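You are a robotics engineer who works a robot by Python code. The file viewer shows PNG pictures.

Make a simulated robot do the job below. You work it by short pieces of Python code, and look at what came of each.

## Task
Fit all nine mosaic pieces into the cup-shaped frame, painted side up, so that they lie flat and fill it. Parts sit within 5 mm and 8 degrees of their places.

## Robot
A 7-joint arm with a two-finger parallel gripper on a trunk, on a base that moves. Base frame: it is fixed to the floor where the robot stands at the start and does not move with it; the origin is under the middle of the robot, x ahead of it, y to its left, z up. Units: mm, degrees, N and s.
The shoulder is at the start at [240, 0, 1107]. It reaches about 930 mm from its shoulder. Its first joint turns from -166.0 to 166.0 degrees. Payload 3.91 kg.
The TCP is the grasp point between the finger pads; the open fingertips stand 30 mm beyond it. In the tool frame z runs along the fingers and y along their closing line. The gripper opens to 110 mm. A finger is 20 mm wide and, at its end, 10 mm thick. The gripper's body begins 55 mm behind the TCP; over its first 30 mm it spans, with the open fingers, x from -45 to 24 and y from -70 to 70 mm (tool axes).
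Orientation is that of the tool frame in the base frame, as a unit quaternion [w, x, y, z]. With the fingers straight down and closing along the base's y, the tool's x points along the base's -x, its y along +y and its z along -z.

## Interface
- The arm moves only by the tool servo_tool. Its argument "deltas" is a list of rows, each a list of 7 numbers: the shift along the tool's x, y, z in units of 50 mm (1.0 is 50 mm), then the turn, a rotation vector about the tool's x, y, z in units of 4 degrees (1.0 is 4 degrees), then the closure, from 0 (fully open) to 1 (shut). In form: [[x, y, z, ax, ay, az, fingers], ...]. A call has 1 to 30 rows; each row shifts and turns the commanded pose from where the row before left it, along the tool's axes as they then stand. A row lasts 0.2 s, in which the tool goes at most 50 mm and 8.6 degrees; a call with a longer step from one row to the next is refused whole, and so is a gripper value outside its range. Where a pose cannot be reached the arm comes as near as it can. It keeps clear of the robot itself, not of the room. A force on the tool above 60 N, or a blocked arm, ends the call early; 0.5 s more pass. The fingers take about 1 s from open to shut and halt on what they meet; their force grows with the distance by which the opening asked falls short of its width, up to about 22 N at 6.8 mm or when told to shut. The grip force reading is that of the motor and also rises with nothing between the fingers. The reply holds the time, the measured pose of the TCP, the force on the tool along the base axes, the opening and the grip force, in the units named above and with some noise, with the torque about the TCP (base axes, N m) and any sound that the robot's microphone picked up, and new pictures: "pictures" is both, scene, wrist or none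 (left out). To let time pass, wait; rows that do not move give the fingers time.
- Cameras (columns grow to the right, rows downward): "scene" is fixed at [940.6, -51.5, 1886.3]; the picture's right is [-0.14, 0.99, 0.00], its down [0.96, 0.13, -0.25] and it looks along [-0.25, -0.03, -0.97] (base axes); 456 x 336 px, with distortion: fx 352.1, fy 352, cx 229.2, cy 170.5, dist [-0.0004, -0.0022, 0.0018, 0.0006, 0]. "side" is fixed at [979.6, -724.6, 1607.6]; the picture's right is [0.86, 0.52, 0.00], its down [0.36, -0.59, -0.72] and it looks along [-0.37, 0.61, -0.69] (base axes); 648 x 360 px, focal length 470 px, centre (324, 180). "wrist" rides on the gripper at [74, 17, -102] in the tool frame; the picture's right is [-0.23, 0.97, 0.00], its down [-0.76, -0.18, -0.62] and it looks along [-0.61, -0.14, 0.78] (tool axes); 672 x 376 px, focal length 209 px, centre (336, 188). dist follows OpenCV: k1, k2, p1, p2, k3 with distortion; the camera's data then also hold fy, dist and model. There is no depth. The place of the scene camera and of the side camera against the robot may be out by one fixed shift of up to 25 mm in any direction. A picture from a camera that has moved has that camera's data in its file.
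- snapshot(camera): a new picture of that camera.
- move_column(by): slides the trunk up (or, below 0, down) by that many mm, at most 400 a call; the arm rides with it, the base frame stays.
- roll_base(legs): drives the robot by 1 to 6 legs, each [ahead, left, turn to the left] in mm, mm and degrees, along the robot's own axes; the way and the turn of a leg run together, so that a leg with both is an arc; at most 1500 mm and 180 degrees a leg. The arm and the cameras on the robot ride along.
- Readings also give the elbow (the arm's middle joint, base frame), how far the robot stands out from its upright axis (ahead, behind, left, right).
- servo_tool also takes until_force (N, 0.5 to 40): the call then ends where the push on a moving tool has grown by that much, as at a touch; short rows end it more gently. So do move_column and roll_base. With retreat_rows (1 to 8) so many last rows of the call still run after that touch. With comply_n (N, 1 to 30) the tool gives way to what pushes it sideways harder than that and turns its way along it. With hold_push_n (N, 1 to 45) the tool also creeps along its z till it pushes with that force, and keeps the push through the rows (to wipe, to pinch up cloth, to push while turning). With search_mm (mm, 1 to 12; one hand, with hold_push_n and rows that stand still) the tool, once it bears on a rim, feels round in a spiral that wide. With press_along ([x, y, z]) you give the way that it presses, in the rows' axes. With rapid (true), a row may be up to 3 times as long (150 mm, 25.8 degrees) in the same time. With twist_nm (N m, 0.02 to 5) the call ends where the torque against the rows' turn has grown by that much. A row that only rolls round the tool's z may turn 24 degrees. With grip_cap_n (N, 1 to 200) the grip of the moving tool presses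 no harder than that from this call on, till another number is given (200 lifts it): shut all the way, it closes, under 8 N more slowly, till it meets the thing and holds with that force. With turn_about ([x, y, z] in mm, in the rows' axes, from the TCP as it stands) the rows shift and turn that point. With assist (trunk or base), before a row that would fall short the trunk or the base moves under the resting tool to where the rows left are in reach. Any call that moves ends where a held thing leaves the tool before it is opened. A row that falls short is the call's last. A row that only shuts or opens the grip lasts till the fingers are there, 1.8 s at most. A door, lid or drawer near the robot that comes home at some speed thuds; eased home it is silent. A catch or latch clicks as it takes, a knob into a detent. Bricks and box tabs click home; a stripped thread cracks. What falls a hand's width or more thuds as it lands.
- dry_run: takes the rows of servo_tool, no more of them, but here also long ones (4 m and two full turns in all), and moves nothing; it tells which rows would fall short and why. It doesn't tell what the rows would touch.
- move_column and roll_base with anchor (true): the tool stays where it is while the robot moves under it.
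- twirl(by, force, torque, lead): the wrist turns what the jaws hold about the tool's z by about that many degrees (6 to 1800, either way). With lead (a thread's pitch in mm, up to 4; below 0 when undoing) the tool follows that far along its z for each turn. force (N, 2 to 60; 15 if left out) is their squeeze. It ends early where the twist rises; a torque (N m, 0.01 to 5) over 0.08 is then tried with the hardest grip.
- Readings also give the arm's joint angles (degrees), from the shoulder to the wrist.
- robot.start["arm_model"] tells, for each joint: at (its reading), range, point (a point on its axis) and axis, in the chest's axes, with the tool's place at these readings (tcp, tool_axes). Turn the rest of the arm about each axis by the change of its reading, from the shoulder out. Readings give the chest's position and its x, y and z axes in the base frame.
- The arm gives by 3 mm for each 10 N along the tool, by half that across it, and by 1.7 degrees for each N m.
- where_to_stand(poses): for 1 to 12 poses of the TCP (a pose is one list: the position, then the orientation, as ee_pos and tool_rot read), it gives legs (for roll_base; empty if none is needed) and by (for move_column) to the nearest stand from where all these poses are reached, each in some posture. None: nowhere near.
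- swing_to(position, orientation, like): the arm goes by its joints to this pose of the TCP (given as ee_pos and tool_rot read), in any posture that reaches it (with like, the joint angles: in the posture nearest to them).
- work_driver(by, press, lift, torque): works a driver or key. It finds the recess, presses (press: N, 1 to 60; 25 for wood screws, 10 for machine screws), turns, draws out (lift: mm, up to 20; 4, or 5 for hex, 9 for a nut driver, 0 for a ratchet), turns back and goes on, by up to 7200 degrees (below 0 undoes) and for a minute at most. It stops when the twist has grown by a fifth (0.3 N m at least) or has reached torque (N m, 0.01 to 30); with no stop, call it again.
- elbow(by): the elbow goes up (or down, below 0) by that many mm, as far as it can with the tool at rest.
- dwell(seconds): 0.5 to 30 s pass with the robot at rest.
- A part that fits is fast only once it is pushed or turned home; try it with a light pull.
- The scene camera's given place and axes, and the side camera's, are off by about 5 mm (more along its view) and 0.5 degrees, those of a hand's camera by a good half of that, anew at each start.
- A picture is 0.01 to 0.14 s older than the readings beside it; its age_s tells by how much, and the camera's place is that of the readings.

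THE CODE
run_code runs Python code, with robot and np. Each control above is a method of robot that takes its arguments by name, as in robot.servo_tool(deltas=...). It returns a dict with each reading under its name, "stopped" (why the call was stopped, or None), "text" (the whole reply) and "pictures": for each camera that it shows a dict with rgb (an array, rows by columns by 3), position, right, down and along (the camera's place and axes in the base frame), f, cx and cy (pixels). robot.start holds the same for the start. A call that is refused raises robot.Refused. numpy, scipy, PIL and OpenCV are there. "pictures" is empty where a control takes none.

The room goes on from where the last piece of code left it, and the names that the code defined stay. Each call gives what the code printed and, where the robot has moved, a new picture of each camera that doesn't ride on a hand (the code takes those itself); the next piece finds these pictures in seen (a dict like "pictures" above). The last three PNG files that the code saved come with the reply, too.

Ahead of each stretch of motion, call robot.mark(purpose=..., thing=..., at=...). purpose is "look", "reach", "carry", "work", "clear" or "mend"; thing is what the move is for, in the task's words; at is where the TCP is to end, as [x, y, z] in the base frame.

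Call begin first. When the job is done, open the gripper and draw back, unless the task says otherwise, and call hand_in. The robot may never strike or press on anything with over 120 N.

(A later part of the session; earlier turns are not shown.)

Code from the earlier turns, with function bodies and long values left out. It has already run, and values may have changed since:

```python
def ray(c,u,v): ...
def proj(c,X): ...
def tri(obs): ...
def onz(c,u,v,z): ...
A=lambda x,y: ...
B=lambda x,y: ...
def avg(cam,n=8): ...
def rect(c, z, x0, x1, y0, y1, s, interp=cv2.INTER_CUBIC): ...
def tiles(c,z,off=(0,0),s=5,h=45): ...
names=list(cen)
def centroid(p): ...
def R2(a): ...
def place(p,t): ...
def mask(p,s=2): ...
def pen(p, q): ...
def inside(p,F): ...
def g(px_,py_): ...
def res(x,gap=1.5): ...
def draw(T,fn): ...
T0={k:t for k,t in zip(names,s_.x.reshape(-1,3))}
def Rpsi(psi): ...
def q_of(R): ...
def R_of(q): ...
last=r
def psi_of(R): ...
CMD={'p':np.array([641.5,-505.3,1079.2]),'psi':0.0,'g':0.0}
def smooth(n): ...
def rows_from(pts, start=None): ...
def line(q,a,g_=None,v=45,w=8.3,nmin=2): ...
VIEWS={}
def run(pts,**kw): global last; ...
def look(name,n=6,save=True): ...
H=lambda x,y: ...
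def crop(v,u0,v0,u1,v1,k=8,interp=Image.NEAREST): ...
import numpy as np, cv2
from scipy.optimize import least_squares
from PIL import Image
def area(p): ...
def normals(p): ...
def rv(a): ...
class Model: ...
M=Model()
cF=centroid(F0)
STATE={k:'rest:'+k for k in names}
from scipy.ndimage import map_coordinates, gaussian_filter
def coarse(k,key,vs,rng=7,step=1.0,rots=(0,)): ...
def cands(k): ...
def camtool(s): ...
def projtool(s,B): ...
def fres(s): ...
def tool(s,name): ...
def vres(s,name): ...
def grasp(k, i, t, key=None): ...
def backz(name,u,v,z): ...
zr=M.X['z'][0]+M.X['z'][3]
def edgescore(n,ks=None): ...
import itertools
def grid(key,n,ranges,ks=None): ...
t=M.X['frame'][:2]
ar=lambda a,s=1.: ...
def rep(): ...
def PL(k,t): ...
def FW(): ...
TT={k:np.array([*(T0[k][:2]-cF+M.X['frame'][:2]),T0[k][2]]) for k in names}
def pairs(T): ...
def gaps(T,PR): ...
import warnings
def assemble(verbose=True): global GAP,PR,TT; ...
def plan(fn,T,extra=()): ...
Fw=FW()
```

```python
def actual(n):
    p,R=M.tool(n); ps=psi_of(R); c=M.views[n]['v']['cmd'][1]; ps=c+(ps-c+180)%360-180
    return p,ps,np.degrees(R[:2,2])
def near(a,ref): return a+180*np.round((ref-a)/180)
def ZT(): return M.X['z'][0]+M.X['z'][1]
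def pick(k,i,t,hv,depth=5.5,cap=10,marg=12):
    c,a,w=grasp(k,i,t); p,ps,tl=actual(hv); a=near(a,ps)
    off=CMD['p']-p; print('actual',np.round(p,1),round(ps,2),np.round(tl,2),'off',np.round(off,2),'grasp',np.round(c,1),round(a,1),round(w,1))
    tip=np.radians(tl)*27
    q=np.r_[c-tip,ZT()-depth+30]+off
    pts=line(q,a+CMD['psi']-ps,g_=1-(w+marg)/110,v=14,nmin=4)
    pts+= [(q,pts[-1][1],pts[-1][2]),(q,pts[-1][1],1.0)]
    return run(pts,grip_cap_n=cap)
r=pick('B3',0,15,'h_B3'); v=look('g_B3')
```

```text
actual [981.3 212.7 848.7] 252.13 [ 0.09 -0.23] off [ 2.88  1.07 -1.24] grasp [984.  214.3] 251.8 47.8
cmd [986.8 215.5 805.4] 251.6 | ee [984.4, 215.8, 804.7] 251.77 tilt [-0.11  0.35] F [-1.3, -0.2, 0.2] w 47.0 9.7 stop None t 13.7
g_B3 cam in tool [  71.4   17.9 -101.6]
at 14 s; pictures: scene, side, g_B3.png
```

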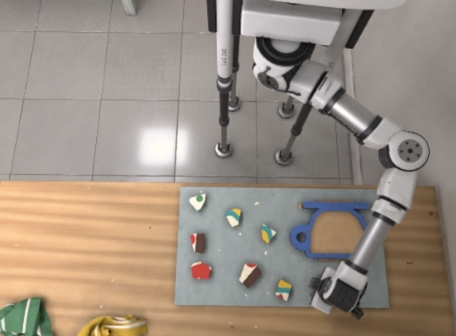

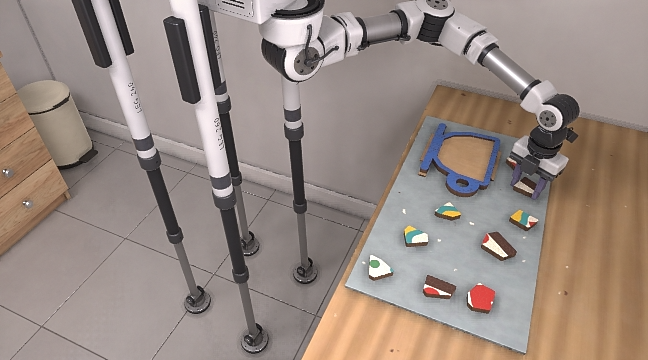

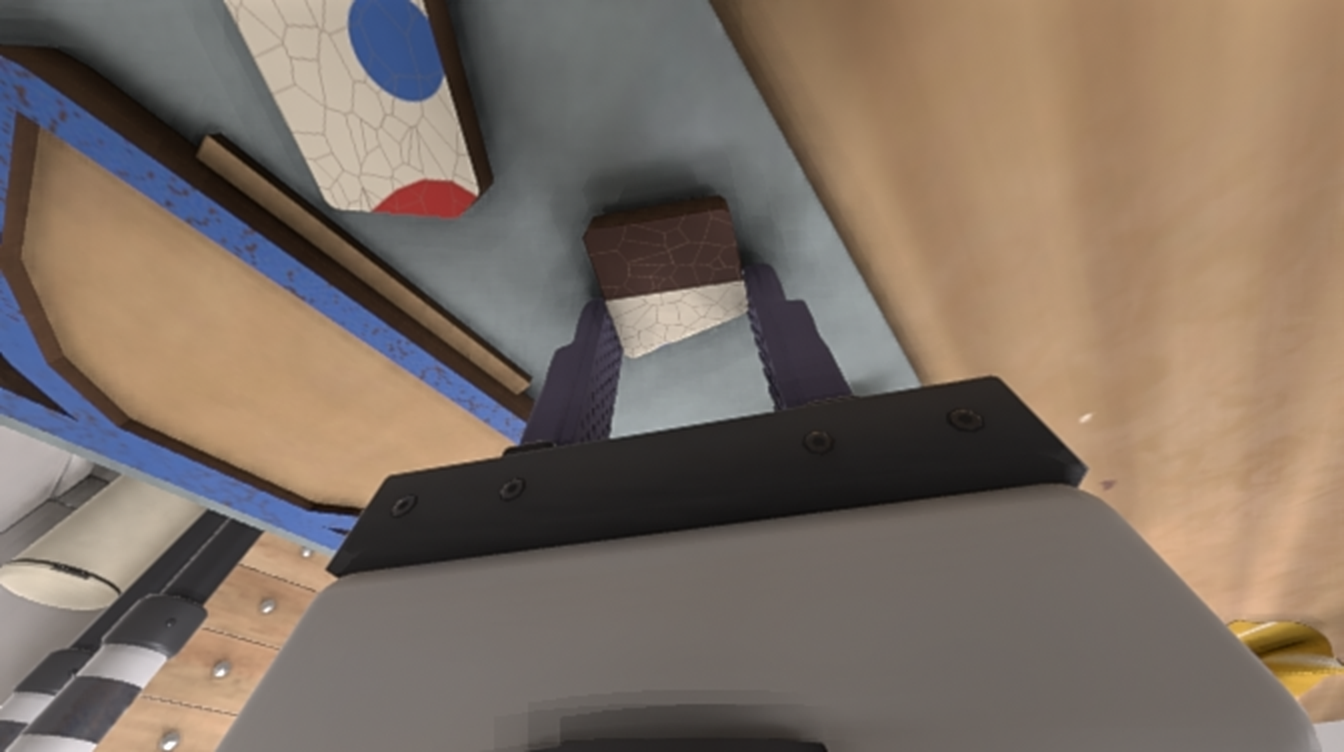

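```python
_pose=Model.pose; DG=np.diag([-1.,1,-1])
def pose(s,key):
    if key.startswith('hand'):
        p,R=s.tool(s.cur); Rl=R@DG; x=s.X[key]
        return Rl@rv([x[4],x[5],0])@rv([0,0,x[2]]),p+Rl@np.array([x[0],x[1],x[3]])
    return _pose(s,key)
Model.pose=pose
_cam=Model.cam
def cam(s,name): s.cur=name; return _cam(s,name)
Model.cam=cam
def gmask(s,name):
    w=s.views[name]['v']['w']; m=np.zeros((376,672),np.uint8)
    cv2.fillPoly(m,[np.array([(160,285),(178,243),(190,236),(498,186),(517,183),(537,198),(547,232),(672,376),(100,376)],np.int32)],1)
    for sg in(1,-1):
        for x0,y1,z1 in((10.5,11,30.5),(11,18,8)):
            B=np.array([[x,sg*(w/2+y),z] for x in(-x0,x0) for y in(0,y1) for z in(-55,z1)])
            cv2.fillConvexPoly(m,cv2.convexHull(np.round(projtool(s,B)).astype(np.int32)),1)
    return cv2.dilate(m,np.ones((3,3),np.uint8))
Model.gmask=gmask
def pose2x(R,t):
    zc=R[:,2]; ax=np.cross([0,0,1],zc); tl=np.degrees(ax); Rz=rv([tl[0],tl[1],0]).T@R
    return np.array([t[0],t[1],np.degrees(np.arctan2(Rz[1,0],Rz[0,0])),t[2],tl[0],tl[1]])
def fitview(n,newkeys=(),full=True,search=2.):
    if search: print('grid',grid('v:'+n,n,[ar(search,.7),ar(search,.7),ar(1.4,.7)],[k for k,key in M.views[n]['inst'].items() if key not in newkeys and not key.startswith('hand')]))
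    for key in newkeys:
        k=key.split(':')[1]; print('grid',key,grid(key,n,[ar(3,.75),ar(3,.75),ar(4,2)],[k]))
    for rng in(2.5,1.5):
        M.measure(n,rng); M.solve(free=['v:'+n]+list(newkeys)+[key for key in M.views[n]['inst'].values() if key.startswith('hand')],views=[n],c=3)
    if full:
        M.solve(it=3); M.measure(n,1.2); print(M.solve(it=3))
    r=M.vres(n); print(n,np.round(M.X['v:'+n],2),len(r),round(float(np.median(abs(r))*1.48),2),'z',np.round(M.X['z'],2))
def after_grasp(k,n):
    key='rest:'+k+':'+n; M.add(key,M.X[STATE[k]],[5,5,8,.15,.3,.3]); STATE[k]=key
    M.addview(n,VIEWS[n],STATE); fitview(n,[key])
    sethand(k,n)
def sethand(k,n):
    p,R=M.tool(n); Rl=R@DG; Ro,t=M.pose(STATE[k]); x=pose2x(Rl.T@Ro,Rl.T@(t-p))
    hk='hand:'+k+':'+n; M.add(hk,x,[1,1,2,.2,.4,.4]); print('moved by grasp',np.round(M.X[STATE[k]]-M.X['rest:'+k],2),'in hand',np.round(x,2),'depth',round(30+x[3],2)); STATE[k]=hk
    p,ps,tl=actual(n); print('actual',np.round(p,2),round(ps,2),np.round(tl,2),'off',np.round(CMD['p']-p,2))
after_grasp('B3','g_B3'); rep()
M.show('g_B3','a.png',(0,0,450,250),3); M.show('g_B3','b.png',(270,80,420,200),8,mask=False)
```

```text
grid [-0.6  0.8  1.4]
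grid rest:B3:g_B3 [-0.75  0.    0.  ]
(747, 0.57)
g_B3 [-0.2   0.5   1.09  0.02 -0.02  0.03] 220 0.61 z [768.69  13.1    7.55  13.21]
moved by grasp [-0.16 -0.24 -0.37 -0.06  0.55 -0.01] in hand [-1.1860e+01 -1.3600e+00  1.0795e+02 -2.3760e+01  4.0000e-02  2.7000e-01] depth 6.24
actual [984.08 213.54 805.43] 251.68 [-0.12  0.3 ] off [ 2.72  1.92 -0.02]
z [768.69  13.1    7.55  13.21] [0.63 0.07 0.14 0.14] mount [-2.776  2.598 -0.659  0.14  -0.08   0.241 -0.005] camtool [  73.05   13.93 -104.13]
  s1 [-0.23  0.    0.26 -0.01  0.08 -0.08] 103 0.63
  s2 [ 0.79 -0.16 -0.68 -0.04 -0.09 -0.03] 223 0.56
  h_B3 [-0.39 -0.36 -0.67  0.02  0.13  0.04] 201 0.53
  g_B3 [-0.2   0.5   1.09  0.02 -0.02  0.03] 220 0.61
at 14 s; pictures: a.png, b.png
```

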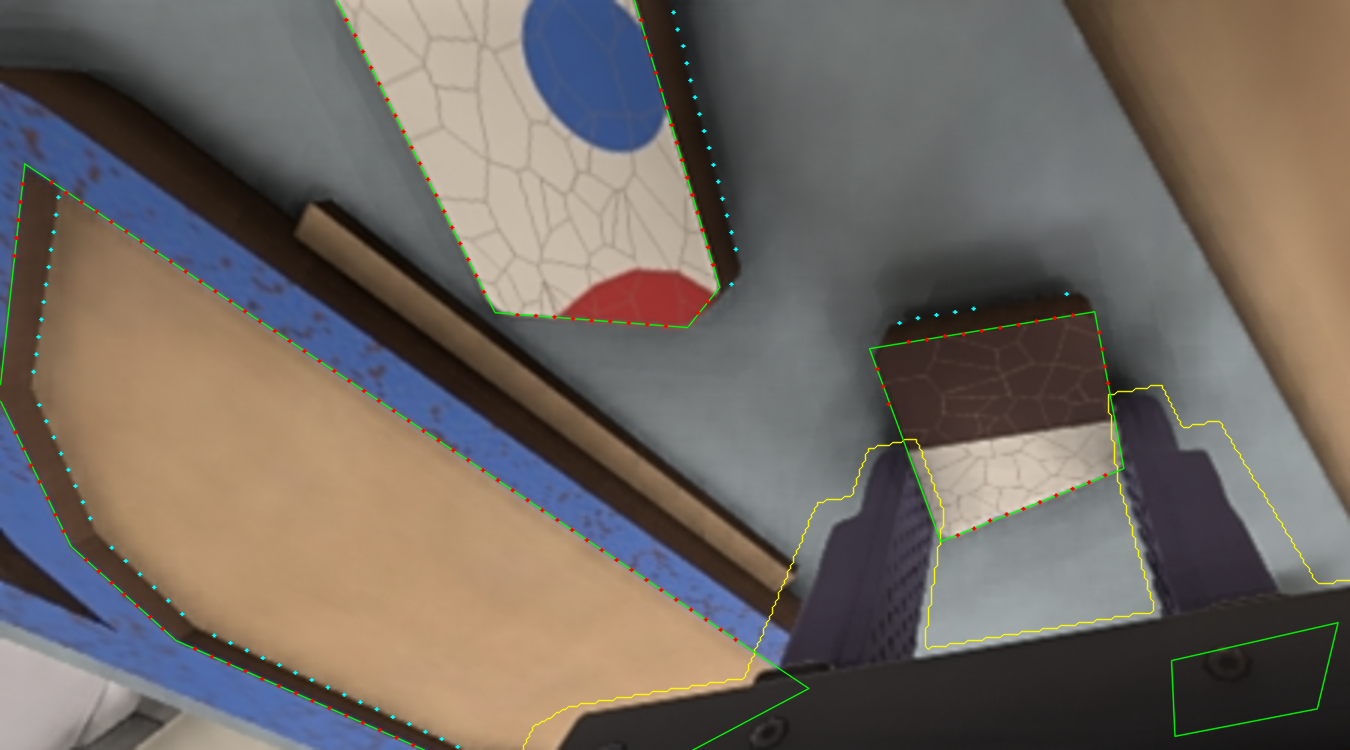

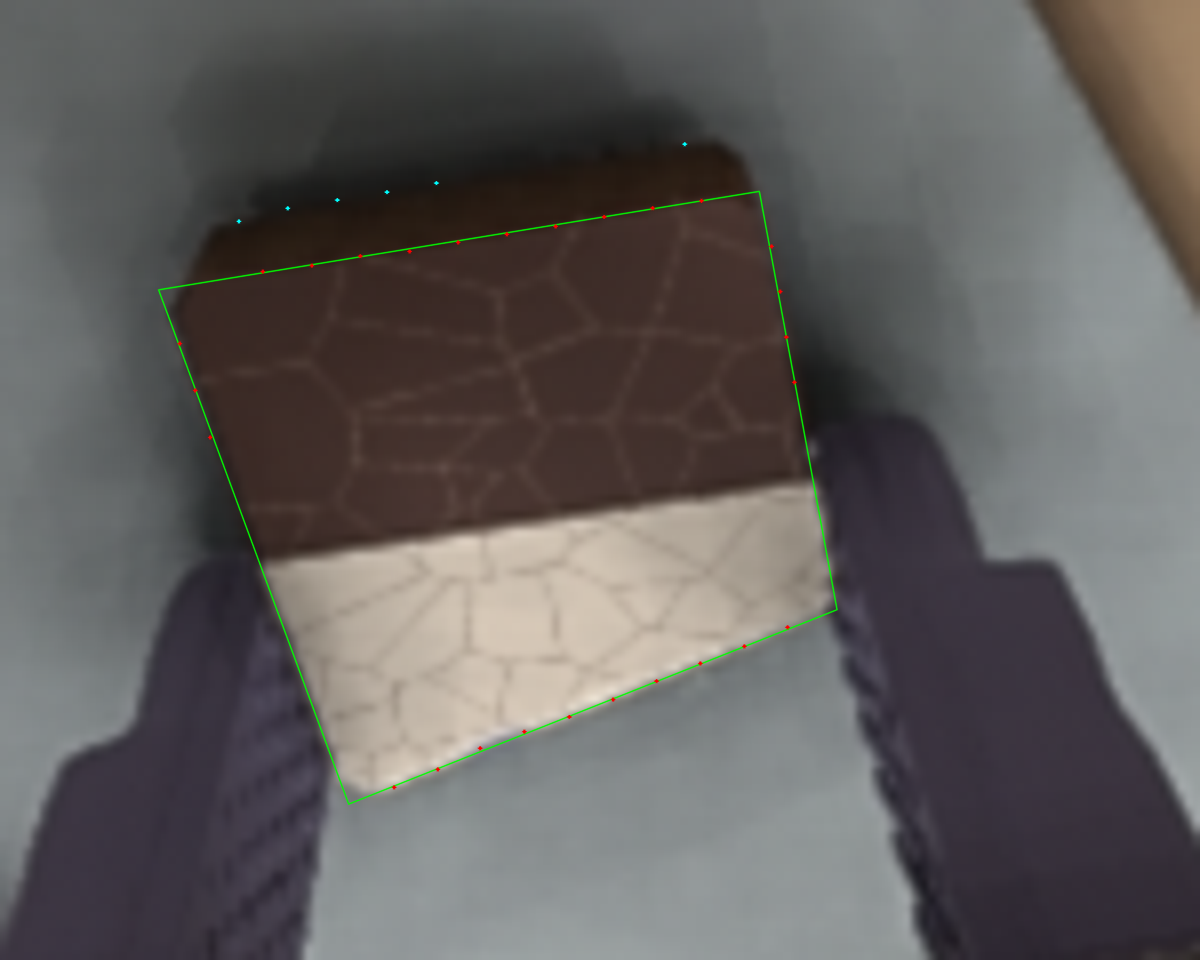

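```python
from scipy.optimize import minimize
VS=np.array([.8,.8,.8,.12,.12,.12])
for n in M.views: M.prior['v:'+n]=(np.zeros(6),VS.copy())
_addview=Model.addview
Model.addview=lambda s,name,v,inst,sig=VS:_addview(s,name,v,inst,sig)
M.solve(it=3)
PLACED=[]
def layout(verbose=False,fo=0.6):
    global TT,PR
    for k in PLACED: TT[k]=M.X[STATE[k]][:3].copy()
    PR=[p for p in pairs(TT) if p[:4]!=('Y2',4,'F',5)]; isF=np.array([p[2]=='F' for p in PR]); fr=[k for k in names if k not in PLACED]
    act=np.array([p[0] in fr or p[2] in fr for p in PR]); x0=np.concatenate([TT[k] for k in fr])
    def TTx(x): T=dict(TT); T.update({k:x[3*i:3*i+3] for i,k in enumerate(fr)}); return T
    f=lambda x:np.exp(-(gaps(TTx(x),PR)+fo*isF[:,None]-1.2)[act].ravel()/.4/2)
    s=least_squares(f,x0); TT=TTx(s.x); G=gaps(TT,PR)
    print('piece gaps min/med',np.round([G[act&~isF].min(),np.median(G[act&~isF])],2),'frame',np.round([G[act&isF].min(),np.median(G[act&isF])],2) if (act&isF).any() else '')
    if verbose:
        for p,g_ in zip(PR,G):
            if verbose is True or verbose in(p[0],p[2]): print('  ',p[:4],np.round(g_,2))
def toolfor(k,t,ref,tilt=(0,0)):
    # tool xy and psi that put held piece k at pose t
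    x=M.X[STATE[k]]; a=t[2]-x[2]; a=ref+(a-ref+180)%360-180
    return t[:2]-R2(a)@x[:2]-np.radians(tilt)*(-x[3]),a
def arc(q,a,g_,zc,v=45,w=8.3,gs=None):
    q=np.array(q,float); p0=CMD['p']; a0=CMD['psi']; D=np.linalg.norm(q[:2]-p0[:2])
    for n in range(4,100):
        s=smooth(n); m=np.diff(np.r_[0,s]).max()
        if m*D<=v and m*abs(a-a0)<=w: break
    up=zc-p0[2]; pre=[.25,.7] if up>12 else ([.6] if up>2 else [])
    pts=[(np.r_[p0[:2],p0[2]+f*up],a0,CMD['g']) for f in pre]
    for i,t in enumerate(s):
        f=np.clip((i-(n-4))/3,0,1); f=f*f*(3-2*f)
        pts.append((np.r_[p0[:2]+t*(q[:2]-p0[:2]),zc+(q[2]-zc)*f],a0+t*(a-a0),g_))
    return pts
def ZIN(): z=M.X['z']; return z[0]+z[2]+z[1]
def carry(k,gv,ref,clear=4,thing=''):
    p,ps,tl=actual(gv); off=CMD['p']-p; xy,a=toolfor(k,TT[k],ref); z=M.X['z']; h=-M.X[STATE[k]][3]
    obst=ZIN() if PLACED else z[0]+z[3]
    q=np.r_[xy,obst+clear+z[1]+h]
    robot.mark(purpose="carry",thing=thing,at=[float(xy[0]),float(xy[1]),float(ZIN()+h)])
    return run(arc(q+off,a+CMD['psi']-ps,1.0,obst+14+z[1]+h+off[2]))
layout('B3'); print(toolfor('B3',TT['B3'],190))
r=carry('B3','g_B3',190,thing="brown and white mosaic piece"); print(r['joint angles'],r['elbow']); v=look('p_B3')
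```

```text
piece gaps min/med [0.59 1.17] frame [-0.07  0.49]
   ('B1', 4, 'B3', 2) [1.25 1.2 ]
   ('B3', 0, 'F', 3) [0.5  0.39]
   ('B3', 1, 'F', 2) [0.32 0.38]
   ('B3', 3, 'U', 3) [0.9  0.96]
(array([836.92775784, 326.17311088]), np.float64(190.99275286680512))
cmd [839.8 328.1 822.6] 191.0 | ee [838.8, 328.3, 824.1] 191.14 tilt [-0.22 -0.14] F [-0.1, -0.2, 0.0] w 47.0 10.1 stop None t 16.7
[-91.4, 93.7, 103.8, 103.0, 89.4, 75.8, -22.1] [487.7, 361.6, 1118.4]
p_B3 cam in tool [  72.6   16.8 -102. ]
at 17 s; pictures: scene, side, p_B3.png
```

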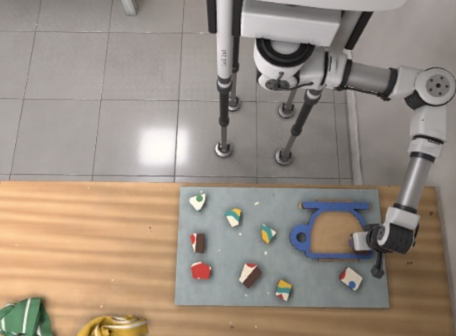

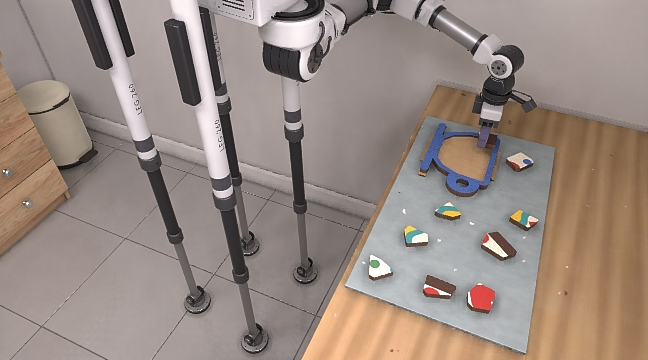

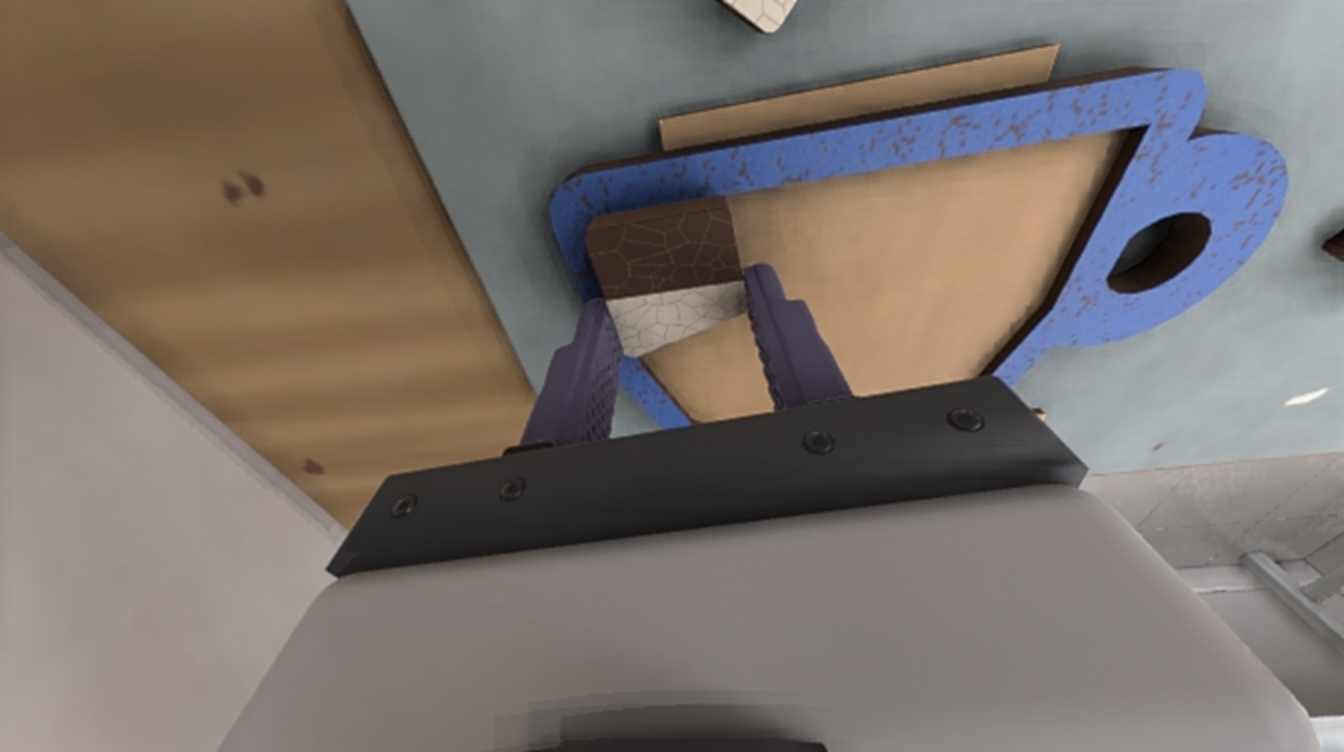

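```python
def heldpose(k,n):
    M.cur=n; return pose2x(*M.pose(M.views[n]['inst'][k]))
def status(k,n):
    x=heldpose(k,n); T=dict(TT); x[2]=TT[k][2]+(x[2]-TT[k][2]+180)%360-180; T[k]=x[:3]
    print('held',np.round(x,2),'above seat',round(x[3]-ZIN(),2),'err',np.round(x[:3]-TT[k],2),'hand drift',np.round(M.X[STATE[k]]-M.prior[STATE[k]][0],2))
    for p,g_ in zip(PR,gaps(T,PR)):
        if k in(p[0],p[2]): print('  ',p[:4],np.round(g_,2),'*' if (p[2] if p[0]==k else p[0]) in PLACED+['F'] else '')
    p,ps,tl=actual(n); print('actual',np.round(p,2),round(ps,2),np.round(tl,2),'off',np.round(CMD['p']-p,2))
    return x
M.addview('p_B3',VIEWS['p_B3'],STATE); fitview('p_B3'); rep(); layout(); x=status('B3','p_B3')
M.show('p_B3','a.png',(250,20,650,230),3)
Fw=FW(); print(np.round(np.linalg.norm(np.roll(Fw,-1,0)-Fw,axis=1),1),np.round(np.degrees(np.arctan2(normals(Fw)[:,1],normals(Fw)[:,0])),1))
```

```text
grid [ 1.5 -0.6  1.4]
(876, 0.58)
p_B3 [ 0.46 -0.82 -0.23 -0.07  0.01  0.06] 129 0.61 z [769.62  13.11   7.59  13.27]
z [769.62  13.11   7.59  13.27] [0.49 0.07 0.09 0.09] mount [-2.881  2.88  -1.906  0.087 -0.053  0.19  -0.004] camtool [  73.61   13.95 -105.28]
  s1 [-0.23  0.3   0.43 -0.03  0.07 -0.08] 103 0.61
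  s2 [ 0.69  0.02 -0.68 -0.03 -0.07 -0.03] 223 0.58
  h_B3 [-0.55 -0.21 -0.64  0.04  0.15  0.02] 201 0.53
  g_B3 [-0.44  0.65  1.1   0.02 -0.01  0.01] 220 0.62
  p_B3 [ 0.46 -0.82 -0.23 -0.07  0.01  0.06] 129 0.61
piece gaps min/med [0.66 1.23] frame [0.1  0.51]
held [ 8.4936e+02  3.3111e+02 -6.1430e+01  7.9984e+02 -1.1000e-01 -2.7000e-01] above seat 9.52 err [ 1.28  0.64 -0.37] hand drift [ 0.05 -0.01 -0.44 -0.09  0.02  0.11]
   ('B1', 4, 'B3', 2) [1.7  1.51] 
   ('B3', 0, 'F', 3) [0.02 0.16] *
   ('B3', 1, 'F', 2) [-1.13 -0.77] *
   ('B3', 3, 'U', 3) [2.3  2.59] 
actual [838.07 327.55 823.72] 191.06 [-0.11 -0.12] off [ 1.75  0.57 -1.08]
[ 79.9  34.1  45.6  64.3 175.7  63.9  46.7  34. ] [-173.2  146.5  120.   100.5    6.9  -86.3 -105.9 -133.5]
at 17 s; pictures: a.png
```

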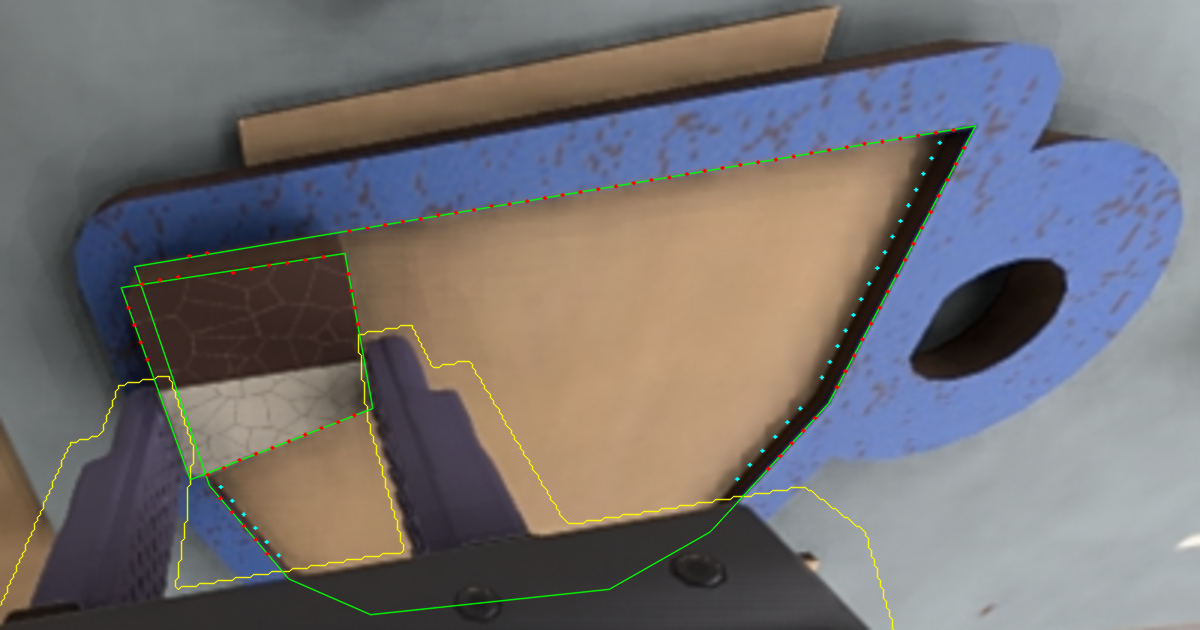

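```python
np.set_printoptions(suppress=True,linewidth=200)
def insert(k,n,bias=(0,0),above=0.,step=2.,uf=4,zb=1.2):
    x=heldpose(k,n); da=(TT[k][2]-x[2]+180)%360-180; p,ps,tl=actual(n)
    d=TT[k][:2]-(p[:2]+R2(da)@(x[:2]-p[:2])); dz=ZIN()+above-x[3]; b=np.array(bias,float); a=CMD['psi']+da; p0=CMD['p'].copy()
    pts=[(p0+np.r_[d+b,max(-1.,dz)],a,1.0)]
    z1=dz+(zb if b.any() else 0); m=max(1,int(np.ceil((-1-z1)/step)))
    pts+=[(p0+np.r_[d+b,-1+(z1+1)*(i+1)/m],a,1.0) for i in range(m)]
    if b.any(): pts+=[(p0+np.r_[d+b*f,dz+zb*f],a,1.0) for f in(.4,0)]
    pts+=[pts[-1]]*2
    print('shift',np.round(d,2),round(da,2),round(dz,2))
    return run(pts,until_force=uf)
r=insert('B3','p_B3',bias=(-1.0,-1.2),above=0.2); print(r['text']); v=look('i_B3')
M.addview('i_B3',VIEWS['i_B3'],STATE); fitview('i_B3'); x=status('B3','i_B3'); M.show('i_B3','a.png',(260,60,440,220),6)
```

```text
shift [-1.26 -0.72] 0.37 -9.32
cmd [838.6 327.4 813.3] 191.3 | ee [835.6, 326.4, 813.4] 191.25 tilt [-0.22 -0.14] F [-0.7, 0.3, 1.3] w 47.0 9.7 stop None t 18.6
time: 18.6
ee_pos: [835.6, 326.4, 813.4]
tool_rot: [0.001, 0.995, 0.098, -0.002]
force: [-0.7, 0.3, 1.3]
mean force: [-0.72, 0.0, 0.26]
moment: [0.03, 0.01, -0.02]
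grip_width: 47.0
grasp_force: 9.7
joint angles: [-91.4, 93.0, 104.7, 103.4, 90.3, 75.1, -22.7]
elbow: [491.7, 362.6, 1113.2]
joints allow a turn about the tool's z of: [190.0, -150.0]
trunk travel left (down, up): [-617.0, 65.0]
robot x, y, heading: [221.4, 1.1, 0.2]
stands out: [714.0, 340.0, 418.0, 340.0]
chest position: [364.9, 0.3, 1103.2]
chest axes: [[1.0, 0.0022, 0.0], [-0.0022, 1.0, 0.0], [0.0, 0.0, 1.0]]
i_B3 cam in tool [  74.5   17.7 -103.5]
grid [-0.6 -0.6 -0.7]
(1010, 0.58)
i_B3 [-0.32 -0.28 -0.29 -0.    0.03  0.  ] 134 0.59 z [769.61  13.1    7.59  13.25]
held [847.31 329.28 -60.9  790.62  -0.17   0.22] above seat 0.32 err [-0.76 -1.19  0.15] hand drift [ 0.02  0.04  0.04 -0.09 -0.   -0.34]
   ('B1', 4, 'B3', 2) [0.16 0.22] 
   ('B3', 0, 'F', 3) [1.82 1.61] *
   ('B3', 1, 'F', 2) [1.33 1.33] *
   ('B3', 3, 'U', 3) [-0.12 -0.19] 
actual [836.02 325.75 814.51] 191.1 [-0.16 -0.11] off [ 2.55  1.65 -1.19]
at 19 s; pictures: scene, side, i_B3.png, a.png
```

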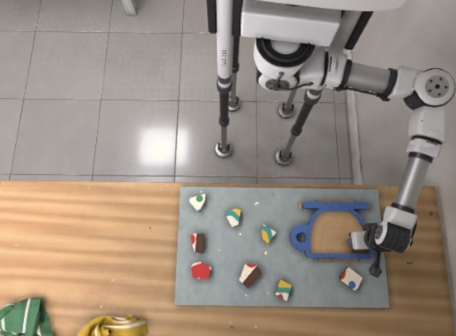

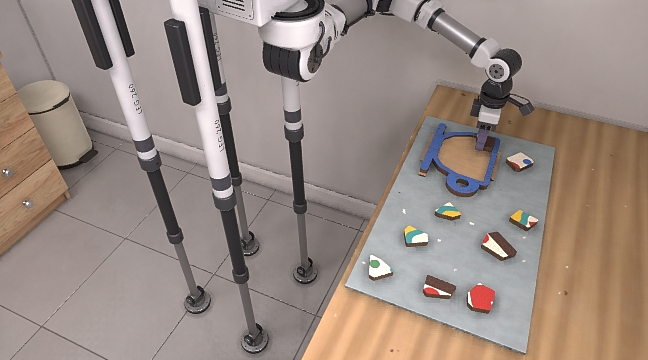

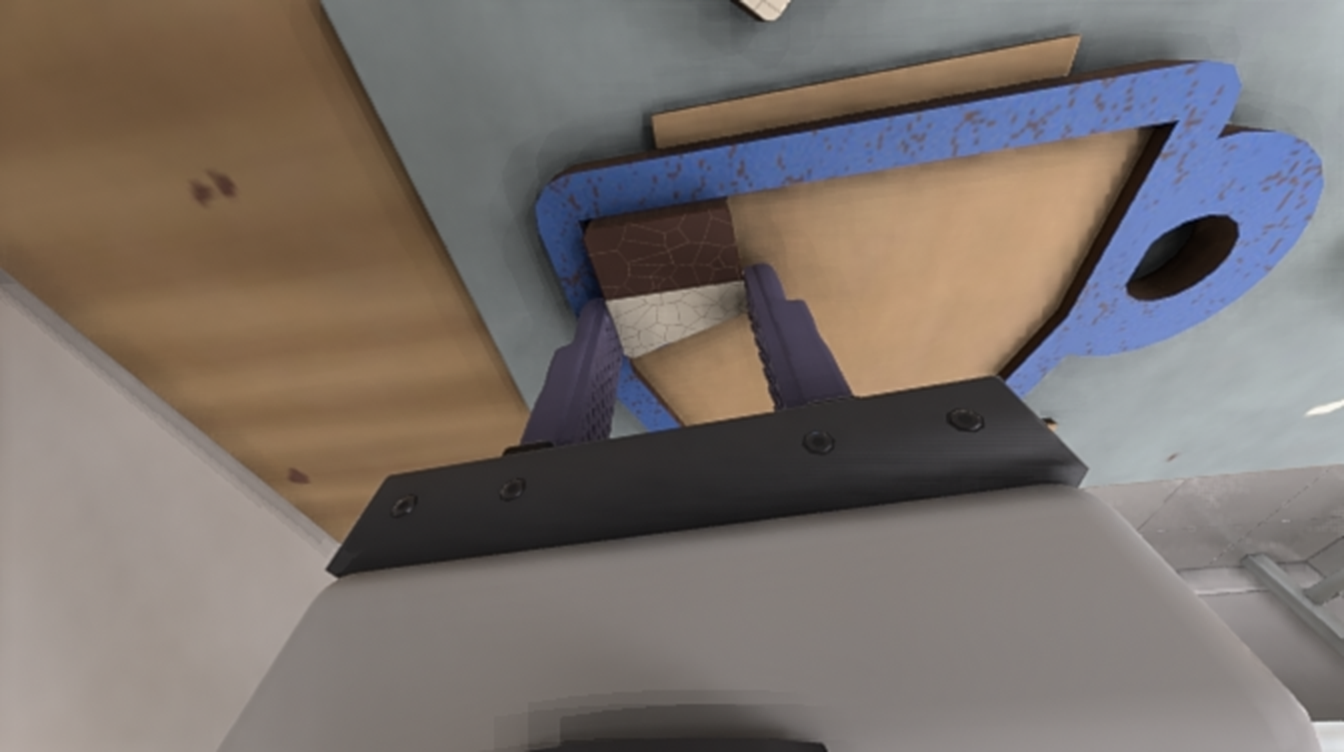

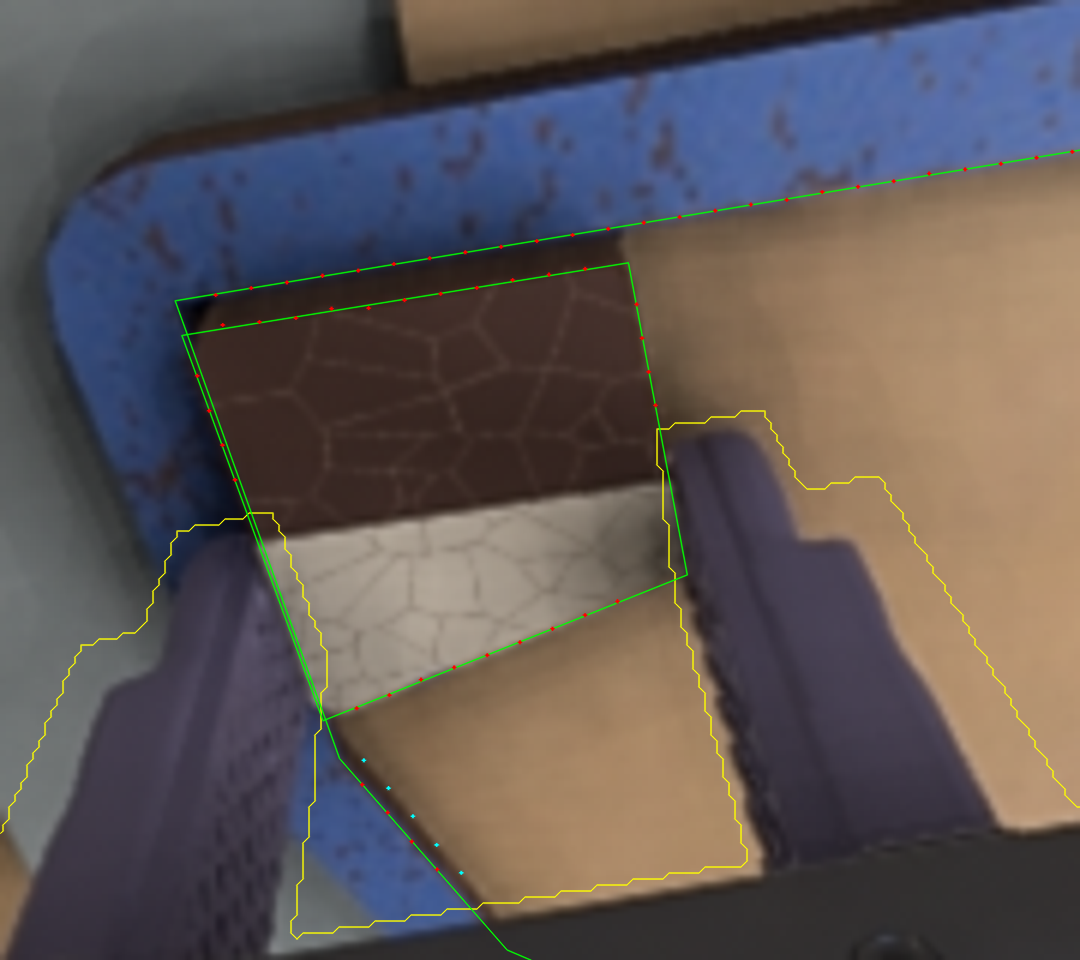

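```python
def nudge(d,dz=0,da=0,n=2,uf=4,g_=1.0):
    p0=CMD['p'].copy(); a0=CMD['psi']
    pts=[(p0+np.r_[d,dz]*(i+1)/n,a0+da*(i+1)/n,g_) for i in range(n)]; pts+=[pts[-1]]*3
    r=run(pts,until_force=uf); print('mean force',r.get('mean force')); return r
def check(k,n,full=True,box=(260,60,440,220),z=6,search=2.):
    look(n,save=False); M.addview(n,VIEWS[n],STATE); fitview(n,full=full,search=search); x=status(k,n); M.show(n,'a.png',box,z,mask=False); return x
r=nudge((0.95,1.5)); x=check('B3','j_B3')
```

```text
cmd [839.5 328.9 813.3] 191.3 | ee [837.2, 329.3, 814.1] 191.25 tilt [-0.22 -0.14] F [0.1, 0.5, -0.2] w 47.0 10.1 stop None t 19.8
mean force [-1.02, -0.45, -0.02]
j_B3 cam in tool [  73.3   18.9 -102.2]
grid [-0.6  0.1  0.7]
(1142, 0.56)
j_B3 [ 0.03 -1.11  0.75  0.31  0.14  0.  ] 132 0.53 z [769.5   13.1    7.63  13.28]
held [848.06 330.83 -60.91 791.25   0.33   0.34] above seat 1.03 err [-0.01  0.36  0.15] hand drift [ 0.03  0.07  0.07 -0.09 -0.1  -0.31]
   ('B1', 4, 'B3', 2) [1.37 1.42] 
   ('B3', 0, 'F', 3) [0.66 0.44] *
   ('B3', 1, 'F', 2) [0.6  0.61] *
   ('B3', 3, 'U', 3) [1.12 1.03] 
actual [836.82 327.17 815.14] 191.07 [-0.29  0.28] off [ 2.69  1.73 -1.83]
at 20 s; pictures: scene, side, a.png
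```

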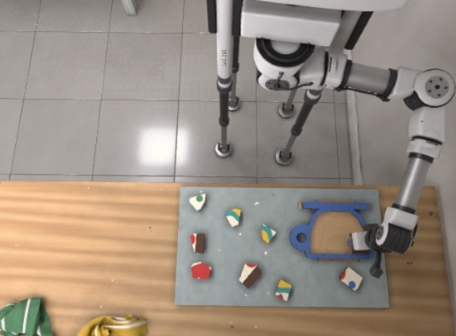

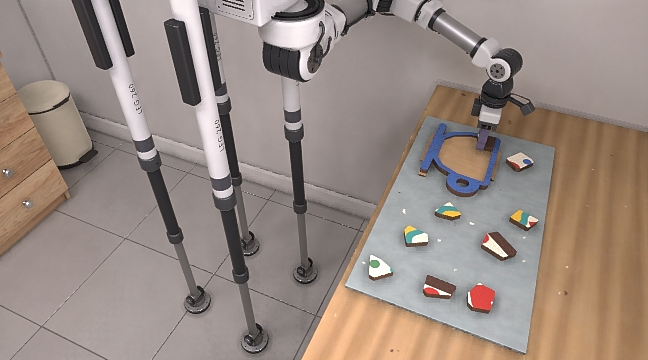

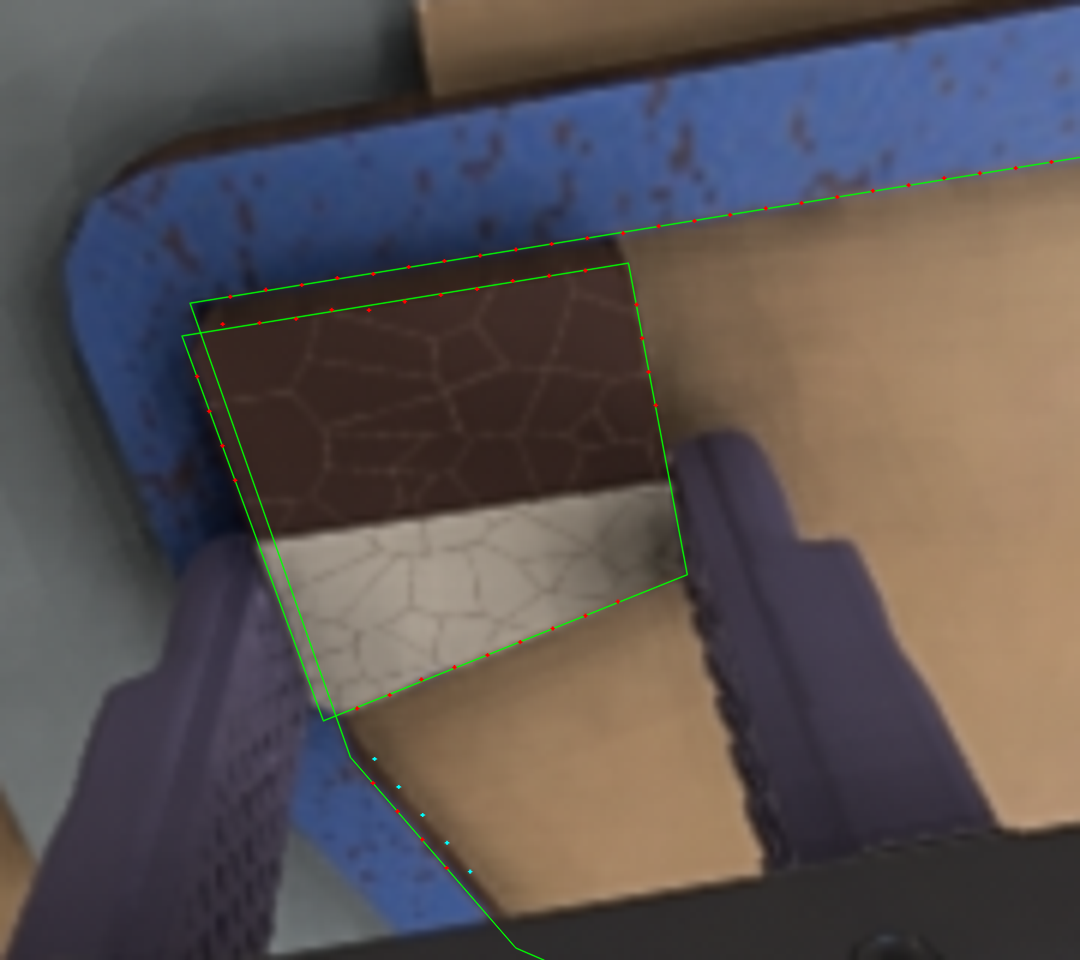

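```python
VS=np.array([.8,.8,.8,.2,.2,.15])
for n in M.views: M.prior['v:'+n]=(np.zeros(6),VS.copy())
Model.addview=lambda s,name,v,inst,sig=VS:_addview(s,name,v,inst,sig)
NAME={'B3':'brown and white mosaic piece','B2':'large brown mosaic piece','B1':'middle brown mosaic piece','G':'green-dot mosaic piece','U':'blue-dot mosaic piece','Y1':'yellow and white mosaic piece','Y2':'yellow and teal mosaic piece','Y3':'heart-tip mosaic piece','R':'red heart mosaic piece'}
def release(k,n,dz=0.,extra=9):
    x=heldpose(k,n); w=last['grip_width']; q=CMD['p']+[0,0,dz]; g_=1-(w+extra)/110
    robot.mark(purpose="clear",thing=NAME[k],at=[float(v) for v in q])
    pts=([(q,CMD['psi'],1.0)] if dz else [])+[(q,CMD['psi'],g_)]
    run(pts); m='r_'+k; look(m,save=False)
    key='in:'+k; M.add(key,[x[0],x[1],TT[k][2]+(x[2]-TT[k][2]+180)%360-180,0,0,0],[3,3,4,.1,.1,.1]); STATE[k]=key; x0=M.X[key].copy()
    M.addview(m,VIEWS[m],STATE); fitview(m,[key]); print('moved on release',np.round(M.X[key]-x0,2),'err',np.round(M.X[key][:3]-TT[k],2))
    PLACED.append(k); M.show(m,'a.png',(230,40,470,230),5,mask=False)
    if len(PLACED)<9: layout(k)
    return m
def reach(k,i,t,ref,lv,h=32,marg=22):
    c,a,w=grasp(k,i,t); a=near(a,ref); p,ps,tl=actual(lv); off=CMD['p']-p
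    robot.mark(purpose="reach",thing=NAME[k],at=[float(c[0]),float(c[1]),float(ZT()+24.5)])
    pts=arc(np.r_[c,ZT()+30+h]+off,a+CMD['psi']-ps,1-(w+marg)/110,ZT()+30+h+6+off[2])
    if len(pts)>30: print('long',len(pts))
    r=run(pts); print(r['joint angles'],r['elbow']); n='h_'+k; look(n); M.addview(n,VIEWS[n],STATE); return n
m=release('B3','j_B3',dz=-0.5)
```

```text
cmd [839.5 328.9 812.8] 191.3 | ee [837.2, 329.4, 814.0] 191.14 tilt [-0.24  0.09] F [-1.6, 0.4, 5.5] w 55.9 0.1 stop None t 20.7
r_B3 cam in tool [  73.5   17.5 -103.8]
grid [-0.6 -2.  -1.4]
grid in:B3 [-0.75 -0.75  0.  ]
(1279, 0.57)
r_B3 [-0.09 -1.8  -1.02  0.17  0.09 -0.02] 137 0.59 z [769.66  13.12   7.67  13.33]
moved on release [-0.25  0.11  0.32  0.04  0.01 -0.  ] err [-0.26  0.47  0.46]
piece gaps min/med [0.65 1.22] frame [0.06 0.59]
   ('B1', 4, 'B3', 2) [1.19 1.32]
   ('B3', 0, 'F', 3) [0.93 0.49]
   ('B3', 1, 'F', 2) [1.14 0.96]
   ('B3', 3, 'U', 3) [0.88 0.84]
at 21 s; pictures: scene, side, a.png
```

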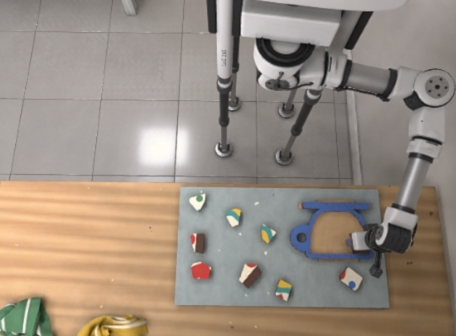

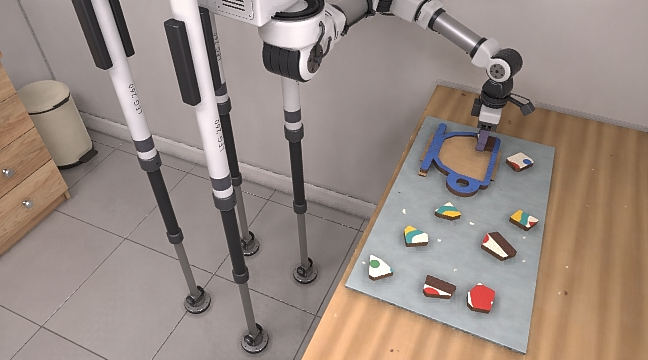

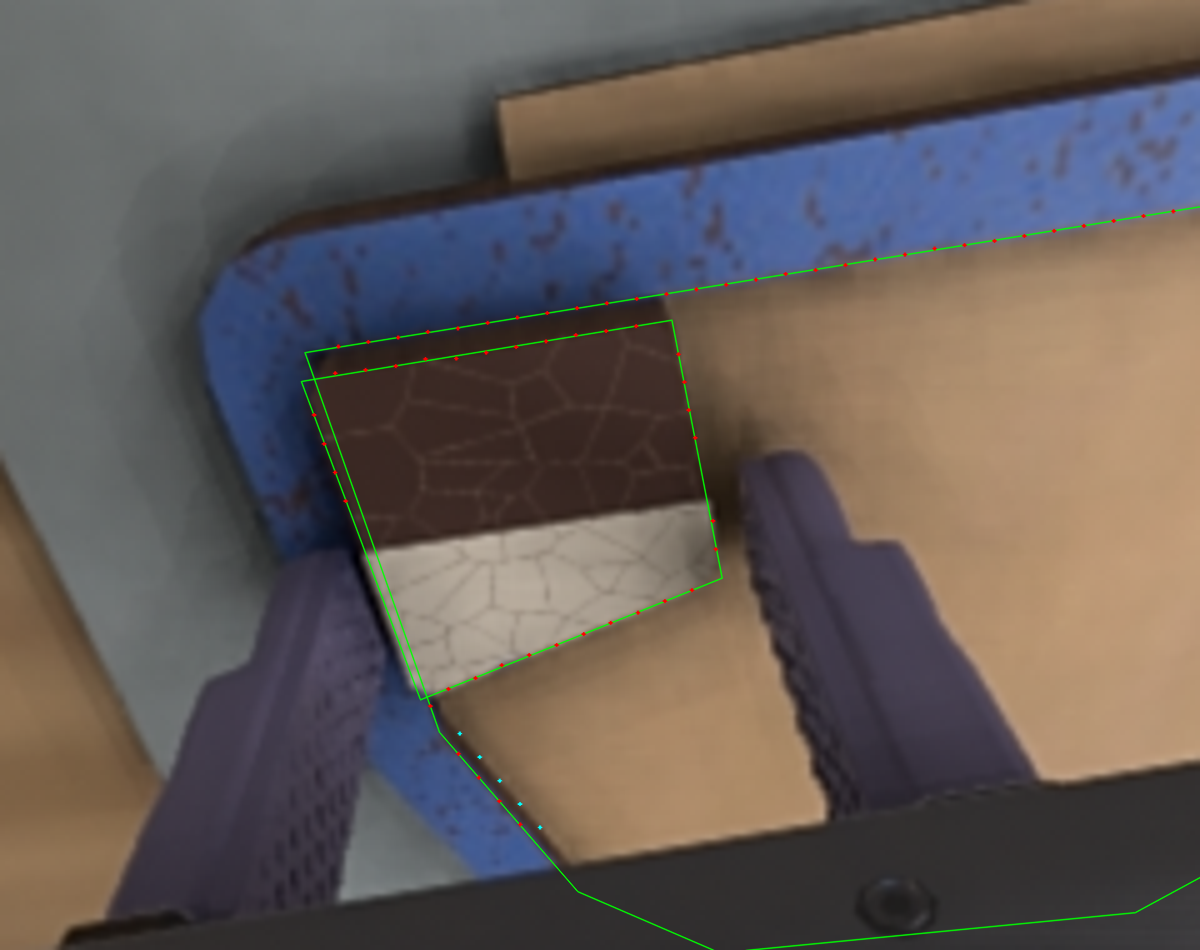

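```python
n=reach('B2',2,17,146,m); fitview(n,search=3); rep()
M.show(n,'a.png',(200,0,520,200),4)
```

```text
cmd [966.6  14.2 842.8] 145.7 | ee [963.5, 13.9, 844.3] 145.67 tilt [-0.15  0.29] F [-0.7, 0.4, 0.0] w 76.9 0.1 stop None t 24.0
[-52.1, 93.1, 100.5, 103.1, 89.3, 79.4, -16.2] [713.7, 263.0, 1118.2]
h_B2 cam in tool [  73.3   15.9 -101.9]
grid [-0.9 -0.9 -0.7]
(1421, 0.62)
h_B2 [-0.9  -0.54 -0.32 -0.15 -0.24  0.04] 142 0.93 z [769.65  13.24   7.72  13.38]
z [769.65  13.24   7.72  13.38] [0.39 0.06 0.08 0.08] mount [-2.145  3.    -2.289  0.126 -0.151  0.193 -0.005] camtool [  73.59   14.7  -105.66]
  s1 [ 0.38  0.26  0.68 -0.04  0.16 -0.1 ] 103 0.77
  s2 [ 0.53  0.21 -0.5  -0.06 -0.12 -0.05] 223 0.65
  h_B3 [-0.6   0.1  -0.43 -0.02  0.03  0.02] 201 0.55
  g_B3 [-0.38  0.98  1.22 -0.03 -0.12  0.  ] 220 0.66
  p_B3 [ 0.77  0.43 -0.16 -0.17 -0.03  0.07] 129 0.58
  i_B3 [-0.17  0.85 -0.37 -0.12 -0.01  0.  ] 134 0.53
  j_B3 [ 0.26 -0.6   0.83  0.31  0.18  0.  ] 132 0.53
  r_B3 [ 0.02 -1.75 -0.97  0.2   0.11 -0.02] 137 0.59
  h_B2 [-0.9  -0.54 -0.32 -0.15 -0.24  0.04] 142 0.93
at 24 s; pictures: scene, side, h_B2.png, a.png
```

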